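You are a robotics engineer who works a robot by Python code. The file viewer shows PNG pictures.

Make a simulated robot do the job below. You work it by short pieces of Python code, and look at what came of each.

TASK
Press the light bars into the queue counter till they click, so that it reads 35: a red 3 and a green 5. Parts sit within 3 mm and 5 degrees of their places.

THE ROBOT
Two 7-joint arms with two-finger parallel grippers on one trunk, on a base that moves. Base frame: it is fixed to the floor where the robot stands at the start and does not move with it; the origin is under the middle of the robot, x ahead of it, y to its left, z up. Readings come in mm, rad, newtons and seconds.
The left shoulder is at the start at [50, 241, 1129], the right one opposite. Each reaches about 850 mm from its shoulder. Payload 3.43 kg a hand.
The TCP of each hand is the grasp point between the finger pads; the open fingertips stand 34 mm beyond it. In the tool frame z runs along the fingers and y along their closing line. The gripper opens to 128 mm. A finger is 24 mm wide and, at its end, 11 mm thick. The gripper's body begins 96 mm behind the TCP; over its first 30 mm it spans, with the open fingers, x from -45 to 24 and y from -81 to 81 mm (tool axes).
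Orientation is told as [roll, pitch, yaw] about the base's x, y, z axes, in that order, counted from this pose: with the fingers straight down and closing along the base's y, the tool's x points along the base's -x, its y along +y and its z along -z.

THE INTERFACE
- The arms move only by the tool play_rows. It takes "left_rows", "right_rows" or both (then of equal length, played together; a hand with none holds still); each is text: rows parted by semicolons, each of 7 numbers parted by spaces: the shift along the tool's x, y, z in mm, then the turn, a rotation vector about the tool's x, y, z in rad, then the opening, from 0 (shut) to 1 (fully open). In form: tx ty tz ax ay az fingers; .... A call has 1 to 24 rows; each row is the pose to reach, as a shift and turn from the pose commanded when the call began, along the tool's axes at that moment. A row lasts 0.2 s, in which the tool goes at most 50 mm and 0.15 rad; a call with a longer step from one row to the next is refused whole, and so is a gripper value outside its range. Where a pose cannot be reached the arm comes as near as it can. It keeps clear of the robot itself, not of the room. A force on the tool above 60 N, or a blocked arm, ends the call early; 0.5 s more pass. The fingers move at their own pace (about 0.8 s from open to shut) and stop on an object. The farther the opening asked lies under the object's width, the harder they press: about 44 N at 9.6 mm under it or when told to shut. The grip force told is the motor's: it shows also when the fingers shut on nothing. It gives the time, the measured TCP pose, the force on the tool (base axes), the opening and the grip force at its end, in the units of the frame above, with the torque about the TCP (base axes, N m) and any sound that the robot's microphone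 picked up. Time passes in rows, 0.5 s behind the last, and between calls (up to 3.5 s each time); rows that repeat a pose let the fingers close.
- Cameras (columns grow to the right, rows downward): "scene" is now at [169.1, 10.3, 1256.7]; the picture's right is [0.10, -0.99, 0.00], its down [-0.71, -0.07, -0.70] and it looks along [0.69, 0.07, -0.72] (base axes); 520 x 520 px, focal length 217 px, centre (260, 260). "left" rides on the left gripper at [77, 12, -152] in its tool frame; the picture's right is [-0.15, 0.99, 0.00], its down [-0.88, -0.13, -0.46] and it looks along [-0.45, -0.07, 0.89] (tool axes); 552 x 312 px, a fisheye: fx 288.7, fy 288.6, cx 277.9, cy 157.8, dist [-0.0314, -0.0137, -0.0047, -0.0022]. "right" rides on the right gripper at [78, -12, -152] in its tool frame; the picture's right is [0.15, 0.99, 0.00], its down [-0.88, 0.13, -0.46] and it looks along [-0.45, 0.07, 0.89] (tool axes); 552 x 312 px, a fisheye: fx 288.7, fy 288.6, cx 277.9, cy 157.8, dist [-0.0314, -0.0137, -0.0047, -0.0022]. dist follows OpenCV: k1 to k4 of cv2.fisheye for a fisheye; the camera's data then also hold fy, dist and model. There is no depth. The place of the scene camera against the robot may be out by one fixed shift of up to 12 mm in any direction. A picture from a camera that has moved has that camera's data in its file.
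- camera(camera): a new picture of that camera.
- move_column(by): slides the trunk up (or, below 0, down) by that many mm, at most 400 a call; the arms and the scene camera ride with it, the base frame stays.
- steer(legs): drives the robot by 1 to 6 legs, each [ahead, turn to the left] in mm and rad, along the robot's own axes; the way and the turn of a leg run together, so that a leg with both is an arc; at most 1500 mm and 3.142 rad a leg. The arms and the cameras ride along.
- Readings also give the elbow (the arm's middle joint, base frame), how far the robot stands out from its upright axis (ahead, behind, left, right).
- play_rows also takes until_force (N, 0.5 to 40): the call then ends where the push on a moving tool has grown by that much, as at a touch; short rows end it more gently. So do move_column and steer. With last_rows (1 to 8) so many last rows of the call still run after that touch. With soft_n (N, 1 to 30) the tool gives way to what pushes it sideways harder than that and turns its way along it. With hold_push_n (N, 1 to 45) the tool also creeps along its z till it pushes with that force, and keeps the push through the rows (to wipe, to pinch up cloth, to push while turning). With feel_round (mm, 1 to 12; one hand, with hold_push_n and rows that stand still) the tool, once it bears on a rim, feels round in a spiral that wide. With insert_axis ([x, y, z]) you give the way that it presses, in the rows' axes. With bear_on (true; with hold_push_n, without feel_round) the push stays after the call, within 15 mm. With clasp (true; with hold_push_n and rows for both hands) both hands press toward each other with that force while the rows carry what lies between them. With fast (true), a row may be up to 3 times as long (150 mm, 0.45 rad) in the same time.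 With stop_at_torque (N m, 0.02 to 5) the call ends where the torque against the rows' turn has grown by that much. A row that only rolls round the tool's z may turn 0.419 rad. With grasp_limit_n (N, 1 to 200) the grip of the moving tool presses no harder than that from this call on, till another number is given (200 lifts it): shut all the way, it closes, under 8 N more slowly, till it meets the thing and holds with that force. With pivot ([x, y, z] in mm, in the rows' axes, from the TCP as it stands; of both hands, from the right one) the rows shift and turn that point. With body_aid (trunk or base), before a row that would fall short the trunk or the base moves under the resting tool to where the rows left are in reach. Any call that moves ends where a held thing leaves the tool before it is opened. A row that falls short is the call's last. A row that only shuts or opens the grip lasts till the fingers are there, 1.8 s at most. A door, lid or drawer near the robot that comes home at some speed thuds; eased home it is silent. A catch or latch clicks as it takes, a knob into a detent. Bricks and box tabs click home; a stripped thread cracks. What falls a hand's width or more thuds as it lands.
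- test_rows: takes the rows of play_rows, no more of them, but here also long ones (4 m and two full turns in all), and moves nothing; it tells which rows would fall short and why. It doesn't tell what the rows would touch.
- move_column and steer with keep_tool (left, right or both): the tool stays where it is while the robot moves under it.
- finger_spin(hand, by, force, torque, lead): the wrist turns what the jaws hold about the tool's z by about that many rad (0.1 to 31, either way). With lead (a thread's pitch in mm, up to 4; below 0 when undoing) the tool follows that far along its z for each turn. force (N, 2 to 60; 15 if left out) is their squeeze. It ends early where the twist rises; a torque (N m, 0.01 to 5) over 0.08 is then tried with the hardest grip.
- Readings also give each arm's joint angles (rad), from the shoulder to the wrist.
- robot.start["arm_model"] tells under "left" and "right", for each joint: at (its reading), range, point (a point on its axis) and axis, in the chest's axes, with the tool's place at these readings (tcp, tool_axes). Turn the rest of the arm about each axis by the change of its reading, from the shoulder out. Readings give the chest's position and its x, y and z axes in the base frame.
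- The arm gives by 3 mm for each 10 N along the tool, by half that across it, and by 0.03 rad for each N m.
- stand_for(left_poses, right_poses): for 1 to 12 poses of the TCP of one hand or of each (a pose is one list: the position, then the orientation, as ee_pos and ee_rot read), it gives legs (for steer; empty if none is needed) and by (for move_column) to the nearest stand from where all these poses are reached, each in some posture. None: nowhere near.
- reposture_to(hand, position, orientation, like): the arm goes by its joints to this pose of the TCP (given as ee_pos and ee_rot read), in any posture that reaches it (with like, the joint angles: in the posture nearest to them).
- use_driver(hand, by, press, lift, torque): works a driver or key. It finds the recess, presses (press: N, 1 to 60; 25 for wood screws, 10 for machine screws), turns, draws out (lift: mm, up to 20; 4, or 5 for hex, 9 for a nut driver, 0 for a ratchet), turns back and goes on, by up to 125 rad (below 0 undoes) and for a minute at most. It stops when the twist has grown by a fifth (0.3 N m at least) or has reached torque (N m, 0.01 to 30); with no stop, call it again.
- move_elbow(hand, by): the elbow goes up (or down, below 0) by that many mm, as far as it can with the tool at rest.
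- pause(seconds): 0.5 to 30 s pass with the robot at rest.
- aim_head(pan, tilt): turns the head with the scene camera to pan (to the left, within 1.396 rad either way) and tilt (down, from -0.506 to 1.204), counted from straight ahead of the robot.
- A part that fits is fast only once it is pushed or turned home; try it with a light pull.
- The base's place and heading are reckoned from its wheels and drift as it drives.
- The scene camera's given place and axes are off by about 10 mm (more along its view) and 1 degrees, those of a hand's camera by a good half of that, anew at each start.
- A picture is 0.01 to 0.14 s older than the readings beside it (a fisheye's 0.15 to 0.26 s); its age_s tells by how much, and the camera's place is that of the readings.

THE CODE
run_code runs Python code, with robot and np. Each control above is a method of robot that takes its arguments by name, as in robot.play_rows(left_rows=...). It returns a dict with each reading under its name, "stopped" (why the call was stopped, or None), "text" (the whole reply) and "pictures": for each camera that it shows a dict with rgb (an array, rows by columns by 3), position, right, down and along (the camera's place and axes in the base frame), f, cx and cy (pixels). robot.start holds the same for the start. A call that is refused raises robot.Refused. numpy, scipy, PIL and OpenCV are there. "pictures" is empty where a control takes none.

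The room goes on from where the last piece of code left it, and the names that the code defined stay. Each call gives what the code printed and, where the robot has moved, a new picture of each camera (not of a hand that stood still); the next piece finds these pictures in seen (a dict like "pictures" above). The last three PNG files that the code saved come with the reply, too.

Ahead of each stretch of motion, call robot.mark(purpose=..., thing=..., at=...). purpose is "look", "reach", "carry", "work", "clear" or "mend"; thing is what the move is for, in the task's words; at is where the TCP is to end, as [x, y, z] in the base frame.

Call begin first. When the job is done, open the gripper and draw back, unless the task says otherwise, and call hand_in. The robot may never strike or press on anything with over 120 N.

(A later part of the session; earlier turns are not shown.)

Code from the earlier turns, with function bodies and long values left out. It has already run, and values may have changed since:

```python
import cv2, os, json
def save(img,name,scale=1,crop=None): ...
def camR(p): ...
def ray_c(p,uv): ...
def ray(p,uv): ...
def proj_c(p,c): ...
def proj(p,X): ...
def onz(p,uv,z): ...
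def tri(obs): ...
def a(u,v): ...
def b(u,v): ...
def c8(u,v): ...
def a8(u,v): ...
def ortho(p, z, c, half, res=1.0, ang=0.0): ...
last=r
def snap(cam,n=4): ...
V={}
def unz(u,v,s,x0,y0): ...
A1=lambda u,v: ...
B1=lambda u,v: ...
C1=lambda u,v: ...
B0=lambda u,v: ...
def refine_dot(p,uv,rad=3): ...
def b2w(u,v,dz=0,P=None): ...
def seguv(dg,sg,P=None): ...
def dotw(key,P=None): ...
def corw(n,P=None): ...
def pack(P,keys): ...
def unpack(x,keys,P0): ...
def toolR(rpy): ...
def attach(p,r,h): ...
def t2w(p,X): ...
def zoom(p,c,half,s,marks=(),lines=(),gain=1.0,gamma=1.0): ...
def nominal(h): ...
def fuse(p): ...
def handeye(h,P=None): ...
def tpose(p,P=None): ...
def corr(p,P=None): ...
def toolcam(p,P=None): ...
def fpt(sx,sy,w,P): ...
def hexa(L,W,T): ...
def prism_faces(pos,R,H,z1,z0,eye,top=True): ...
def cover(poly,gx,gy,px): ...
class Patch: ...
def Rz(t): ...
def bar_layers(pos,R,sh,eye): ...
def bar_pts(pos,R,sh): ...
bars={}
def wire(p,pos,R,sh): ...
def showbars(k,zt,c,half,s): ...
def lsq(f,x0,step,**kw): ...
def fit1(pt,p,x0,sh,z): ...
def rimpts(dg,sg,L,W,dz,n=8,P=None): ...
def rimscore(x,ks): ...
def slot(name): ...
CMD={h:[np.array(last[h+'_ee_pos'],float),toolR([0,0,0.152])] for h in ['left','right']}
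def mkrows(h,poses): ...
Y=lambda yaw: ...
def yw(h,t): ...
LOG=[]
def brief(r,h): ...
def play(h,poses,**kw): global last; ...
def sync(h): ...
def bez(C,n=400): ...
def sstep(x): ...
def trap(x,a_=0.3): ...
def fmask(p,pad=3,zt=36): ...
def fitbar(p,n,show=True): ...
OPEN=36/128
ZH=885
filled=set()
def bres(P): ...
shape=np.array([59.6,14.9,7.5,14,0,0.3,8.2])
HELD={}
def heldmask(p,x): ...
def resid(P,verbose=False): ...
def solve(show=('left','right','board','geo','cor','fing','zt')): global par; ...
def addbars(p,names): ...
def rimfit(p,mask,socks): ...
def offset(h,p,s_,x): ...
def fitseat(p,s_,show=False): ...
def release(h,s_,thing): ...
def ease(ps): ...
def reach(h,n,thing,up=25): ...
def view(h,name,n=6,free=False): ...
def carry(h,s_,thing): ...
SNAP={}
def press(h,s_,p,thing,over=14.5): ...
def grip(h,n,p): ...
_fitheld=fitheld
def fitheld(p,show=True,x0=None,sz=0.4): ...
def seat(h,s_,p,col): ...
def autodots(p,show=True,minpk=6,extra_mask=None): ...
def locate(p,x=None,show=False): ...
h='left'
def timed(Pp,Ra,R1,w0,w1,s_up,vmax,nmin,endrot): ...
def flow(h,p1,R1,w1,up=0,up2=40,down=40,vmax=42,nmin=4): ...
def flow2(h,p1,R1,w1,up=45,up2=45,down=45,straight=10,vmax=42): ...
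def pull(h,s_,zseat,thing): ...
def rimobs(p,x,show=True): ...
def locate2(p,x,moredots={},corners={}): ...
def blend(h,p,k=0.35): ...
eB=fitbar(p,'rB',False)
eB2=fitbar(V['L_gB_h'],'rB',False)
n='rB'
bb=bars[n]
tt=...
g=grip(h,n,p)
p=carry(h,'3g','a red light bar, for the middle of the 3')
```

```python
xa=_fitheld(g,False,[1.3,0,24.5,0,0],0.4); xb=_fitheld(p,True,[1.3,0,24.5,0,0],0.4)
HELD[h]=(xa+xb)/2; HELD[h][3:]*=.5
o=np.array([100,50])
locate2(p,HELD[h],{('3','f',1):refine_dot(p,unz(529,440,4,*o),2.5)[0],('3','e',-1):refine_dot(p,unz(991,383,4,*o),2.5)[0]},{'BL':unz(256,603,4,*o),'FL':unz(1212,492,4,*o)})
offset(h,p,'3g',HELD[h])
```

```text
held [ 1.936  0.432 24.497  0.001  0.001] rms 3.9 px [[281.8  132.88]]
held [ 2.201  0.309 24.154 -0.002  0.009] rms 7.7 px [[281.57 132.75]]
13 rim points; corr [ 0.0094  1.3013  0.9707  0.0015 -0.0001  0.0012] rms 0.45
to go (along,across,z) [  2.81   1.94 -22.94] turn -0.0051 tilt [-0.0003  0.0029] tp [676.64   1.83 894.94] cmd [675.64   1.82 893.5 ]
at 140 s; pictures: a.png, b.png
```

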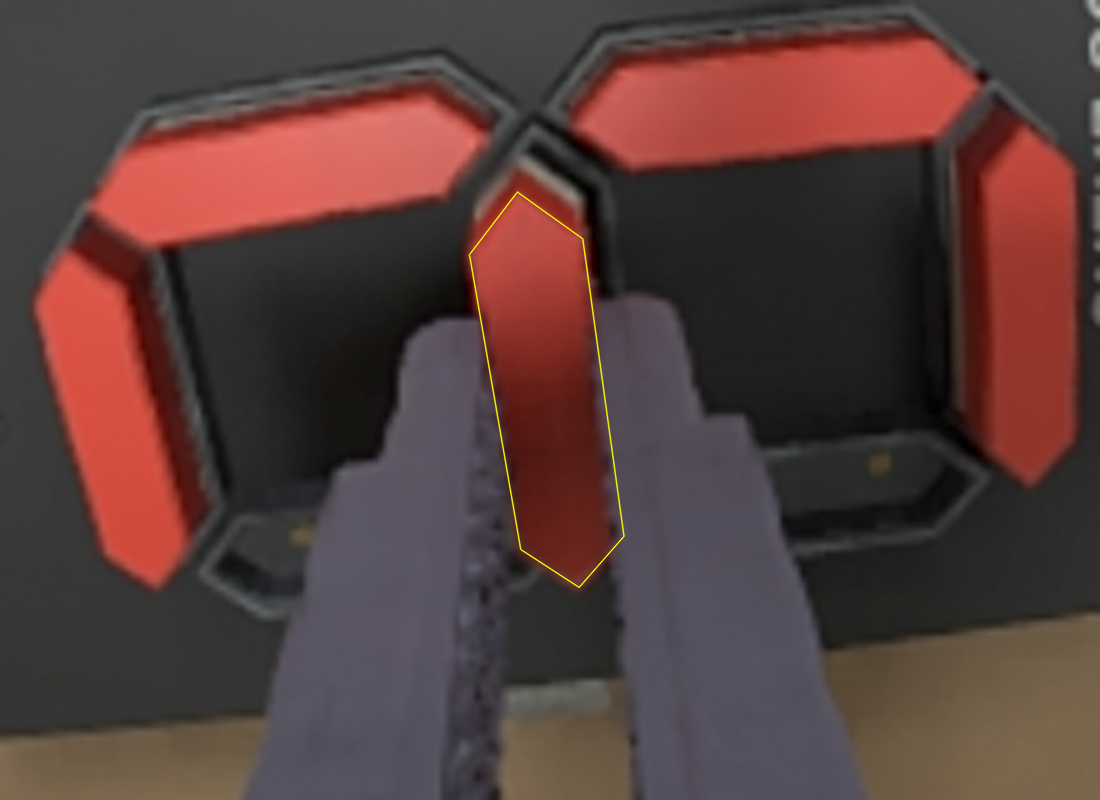

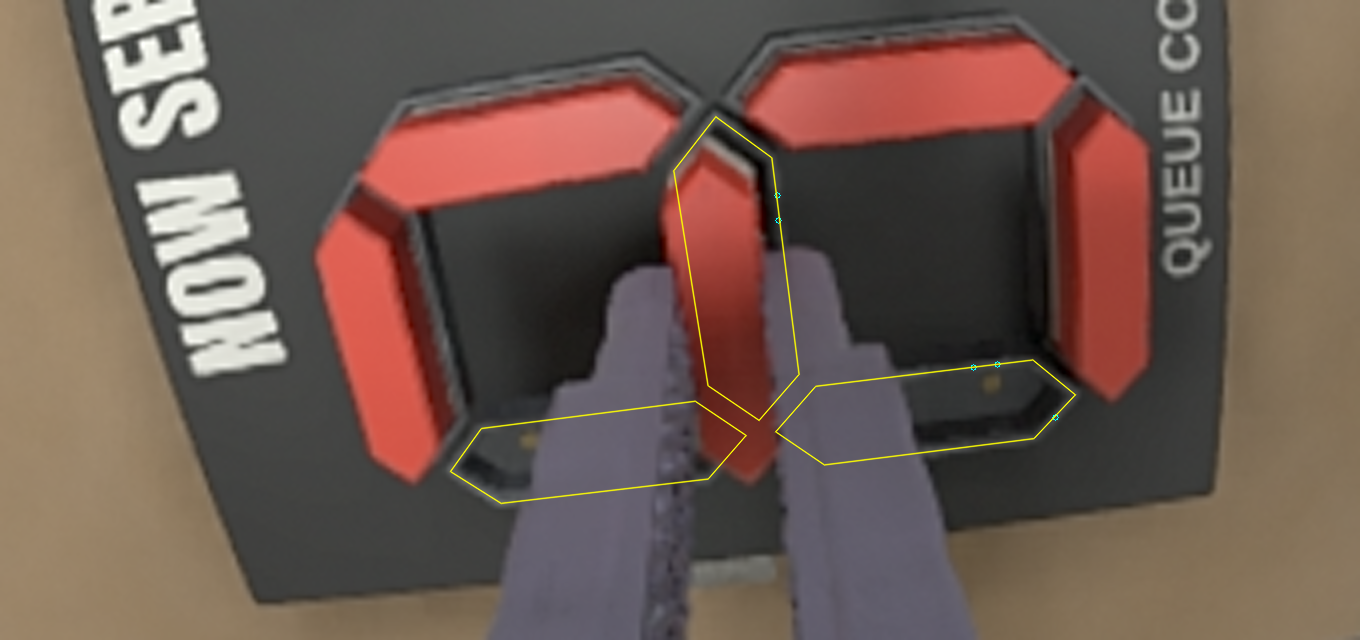

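```python
blend(h,p,0.25)
seat(h,'3g',p,'red')
PARK=np.array([660.,230,980])
robot.mark(purpose="clear",thing="the queue counter",at=PARK.tolist())
ps=flow(h,PARK,CMD[h][1],1.0,up=35,up2=50,down=0); print(len(ps))
r=play(h,ps)
print(SNAP)
pf,_=snap('scene',4); pf['cam']='scene'; pf['pre']=False; cp=corr(pf); ls=[]
for s_ in filled:
    sp,sy=slot(s_); ls+=wire(cp,np.r_[sp[:2],849.5],Rz(sy),shape)
save(np.hstack([zoom(pf,(295,256),(85,65),5)[0],zoom(pf,(295,256),(85,65),5,lines=ls)[0]]),'c.png')
```

```text
to go (along,across,z) [  2.75   1.69 -22.94] turn -0.0051 tilt [-0.0003  0.0029] tp [676.39   1.82 894.94] cmd [675.64   1.82 893.5 ]
t 142.2 stopped: None | pos [674.0, 4.0, 874.1] rot [-0.008, 0.001, 1.798] F [-1.7, 2.6, 33.2] M [0.21, 0.08, 0.01] w 13.7 g 44.4 | q [1.663, 0.284, -1.714, 1.958, -1.538, 1.428, 0.169] elbow [634.8, 297.6, 1151.1] chest [333.9, -60.6, 1125.1]
   > left joints allow a turn about the tool's z of: [3.142, -2.793]
   > heard: snap
held [ 1.939  0.112 24.3    0.002  0.002] rms 8.58 px [[281.33 133.05]]
1 dots; mean off [ 0.12 -0.11] sd [0. 0.]
1 dots; mean off [ 0. -0.] sd [0. 0.]
view corr [ 0.0743  0.0782  0.0145  0.     -0.     -0.0003]
bar top z 850.2
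t 143.4 stopped: None | pos [673.5, 3.6, 875.9] rot [0.002, 0.002, 1.8] F [1.1, -1.0, -7.4] M [-0.01, -0.06, 0.08] w 13.7 g 44.1 | q [1.667, 0.286, -1.709, 1.958, -1.525, 1.433, 0.168] elbow [635.7, 301.3, 1153.5] chest [336.2, -59.5, 1126.2]
   > left joints allow a turn about the tool's z of: [3.142, -2.793]
1 dots; mean off [0.91 0.38] sd [0. 0.]
1 dots; mean off [0.02 0.01] sd [0. 0.]
view corr [ 0.7148 -0.1366 -0.2648 -0.0001 -0.0004 -0.0002]
rose 0.56 Fz -7.4
t 144.5 stopped: None | pos [673.5, 3.4, 876.3] rot [0.002, 0.002, 1.8] F [0.2, 0.4, 0.1] M [-0.01, -0.03, 0.03] w 35.7 g 0.2 | q [1.667, 0.286, -1.707, 1.957, -1.525, 1.433, 0.166] elbow [635.7, 301.3, 1153.5] chest [335.8, -59.5, 1126.4]
   > left joints allow a turn about the tool's z of: [3.142, -2.793]
no dots
seat 3g off [-0.36  0.46] top z 851.52 deg -0.05 | z alone 849.44
11
t 147.1 stopped: None | pos [660.1, 230.8, 981.1] rot [0.002, -0.002, 1.795] F [-0.3, -0.7, -0.9] M [0.0, 0.0, 0.0] w 127.3 g 0.1 | q [1.824, 1.031, -1.539, 2.135, -1.325, 1.712, -0.377] elbow [476.8, 463.9, 1169.3] chest [335.8, -59.4, 1126.1]
   > left joints allow a turn about the tool's z of: [2.618, -3.316]
{'3c': (True, np.float64(848.1107934997474)), '3d': (True, np.float64(848.8999353435047)), '5a': (True, np.float64(849.8683255876989)), '5c': (True, np.float64(849.1014898365573)), '5f': (True, np.float64(849.1295336340286)), '5g': (True, np.float64(849.2470722509563)), '5d': (True, np.float64(849.6729877017624)), '3a': (True, np.float64(849.0823164042089)), '3g': (True, np.float64(850.1962225423405))}
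at 147 s; pictures: scene, left, a.png, b.png, c.png
```

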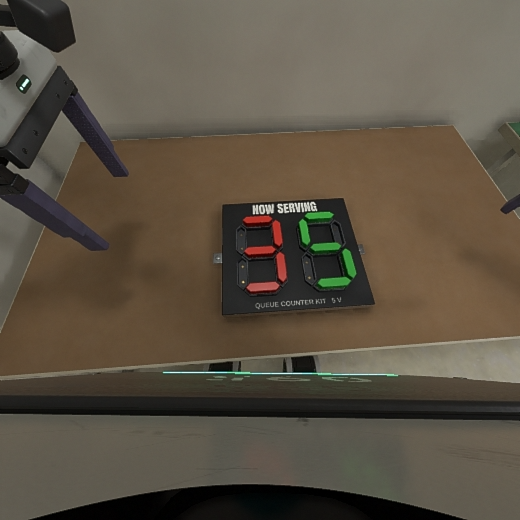

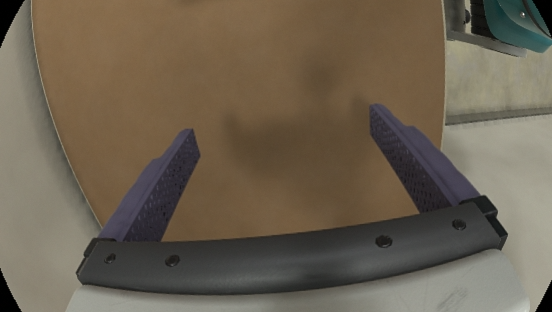

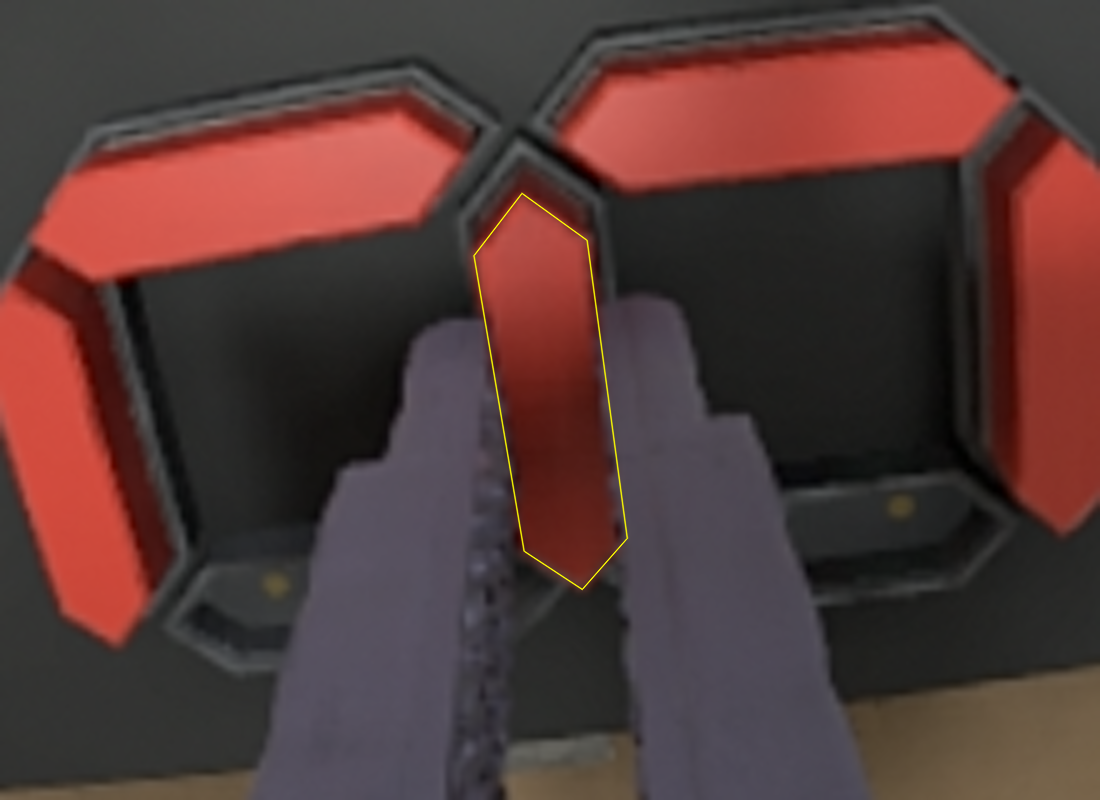

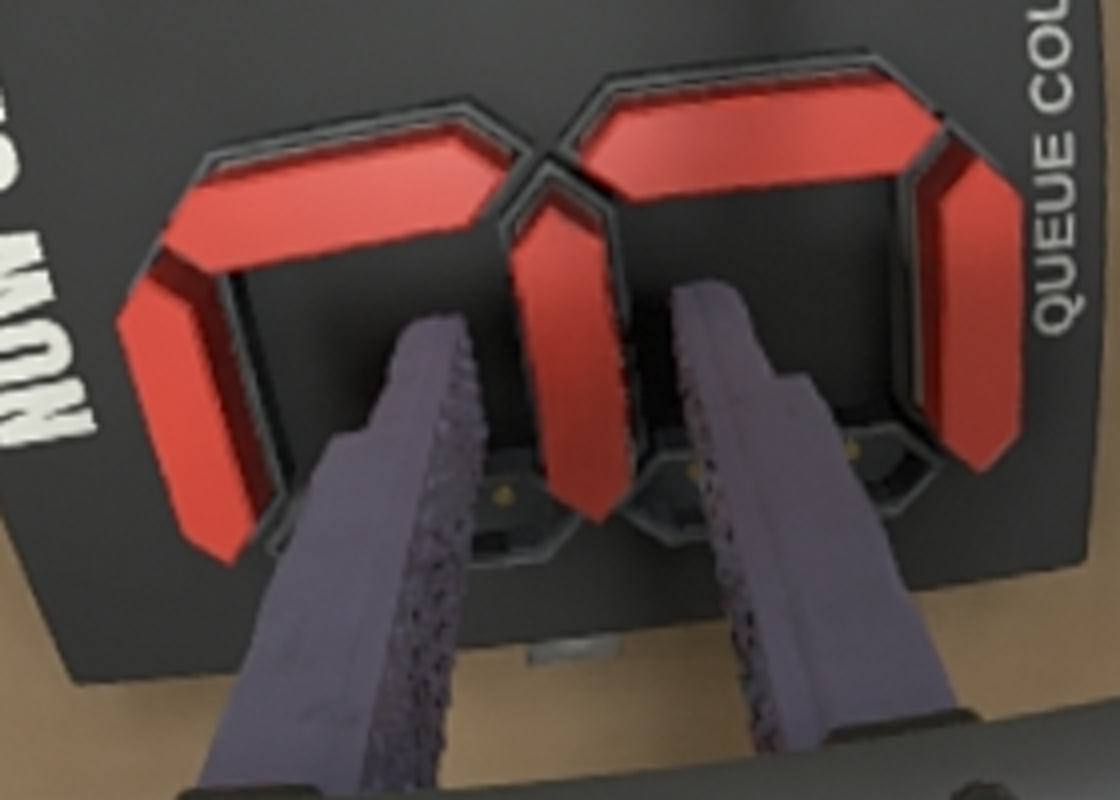

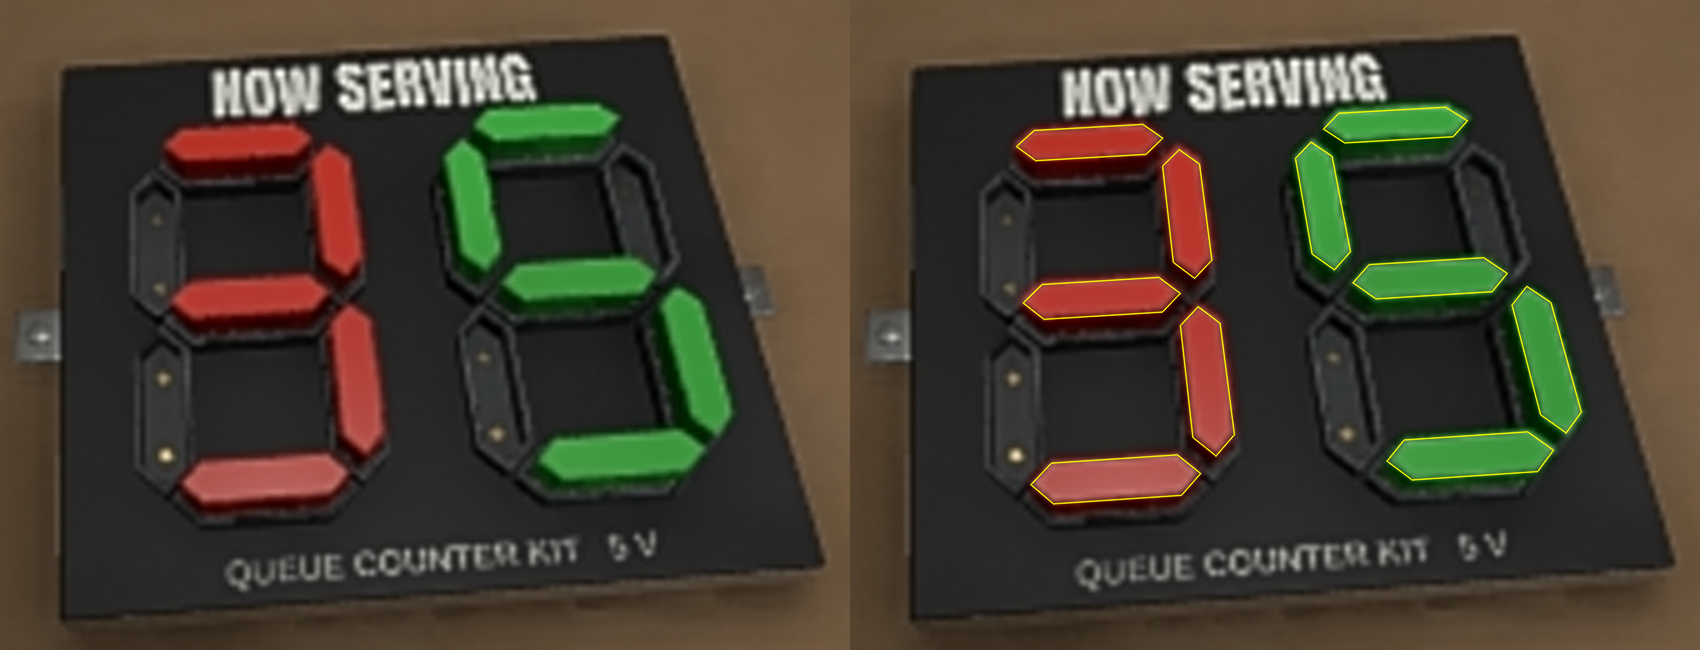

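```python
for s_ in sorted(filled):
    sp,sy=slot(s_); x=np.r_[sp[:2],849.5]
    M=np.ones(pf['rgb'].shape[:2],np.uint8)
    for o_ in filled-{s_}:
        q_,qy=slot(o_); cv2.fillConvexPoly(M,cv2.convexHull(np.round(proj(cp,bar_pts(np.r_[q_[:2],849.5],Rz(qy),shape+[3,2,1,0,0,0,-8]))).astype(np.int32)),0)
    pt=Patch(cp,bar_pts(x,Rz(sy),shape-[0,0,0,0,0,0,8]),2,3,M,0.5)
    s=lsq(lambda d_: pt.res(cp,bar_layers(x+np.r_[d_[:2],0],Rz(sy+d_[2]),shape,cp['position'])[:1]),np.zeros(3),[.1,.1,.004])
    print(s_,'off mm',np.hypot(*s.x[:2]).round(2),'deg',np.degrees(s.x[2]).round(2))
print([l for L_ in LOG for l in L_['text'].split('\n') if 'heard' in l])
```

```text
3a off mm 0.71 deg -0.35
3b off mm 1.4 deg 0.52
3c off mm 0.83 deg -0.56
3d off mm 0.54 deg 0.22
3g off mm 0.79 deg 0.03
5a off mm 1.59 deg 0.23
5c off mm 0.44 deg 0.31
5d off mm 0.53 deg 0.22
5f off mm 0.37 deg 0.22
5g off mm 0.33 deg 0.15
['heard: snap', 'heard: snap', 'heard: snap', 'heard: snap', 'heard: snap', 'heard: snap', 'heard: snap', 'heard: snap', 'heard: snap', 'heard: snap']
at 147 s; pictures: none, as the robot has not moved
```

Request:
hand_in()

```text
Handed in.
```

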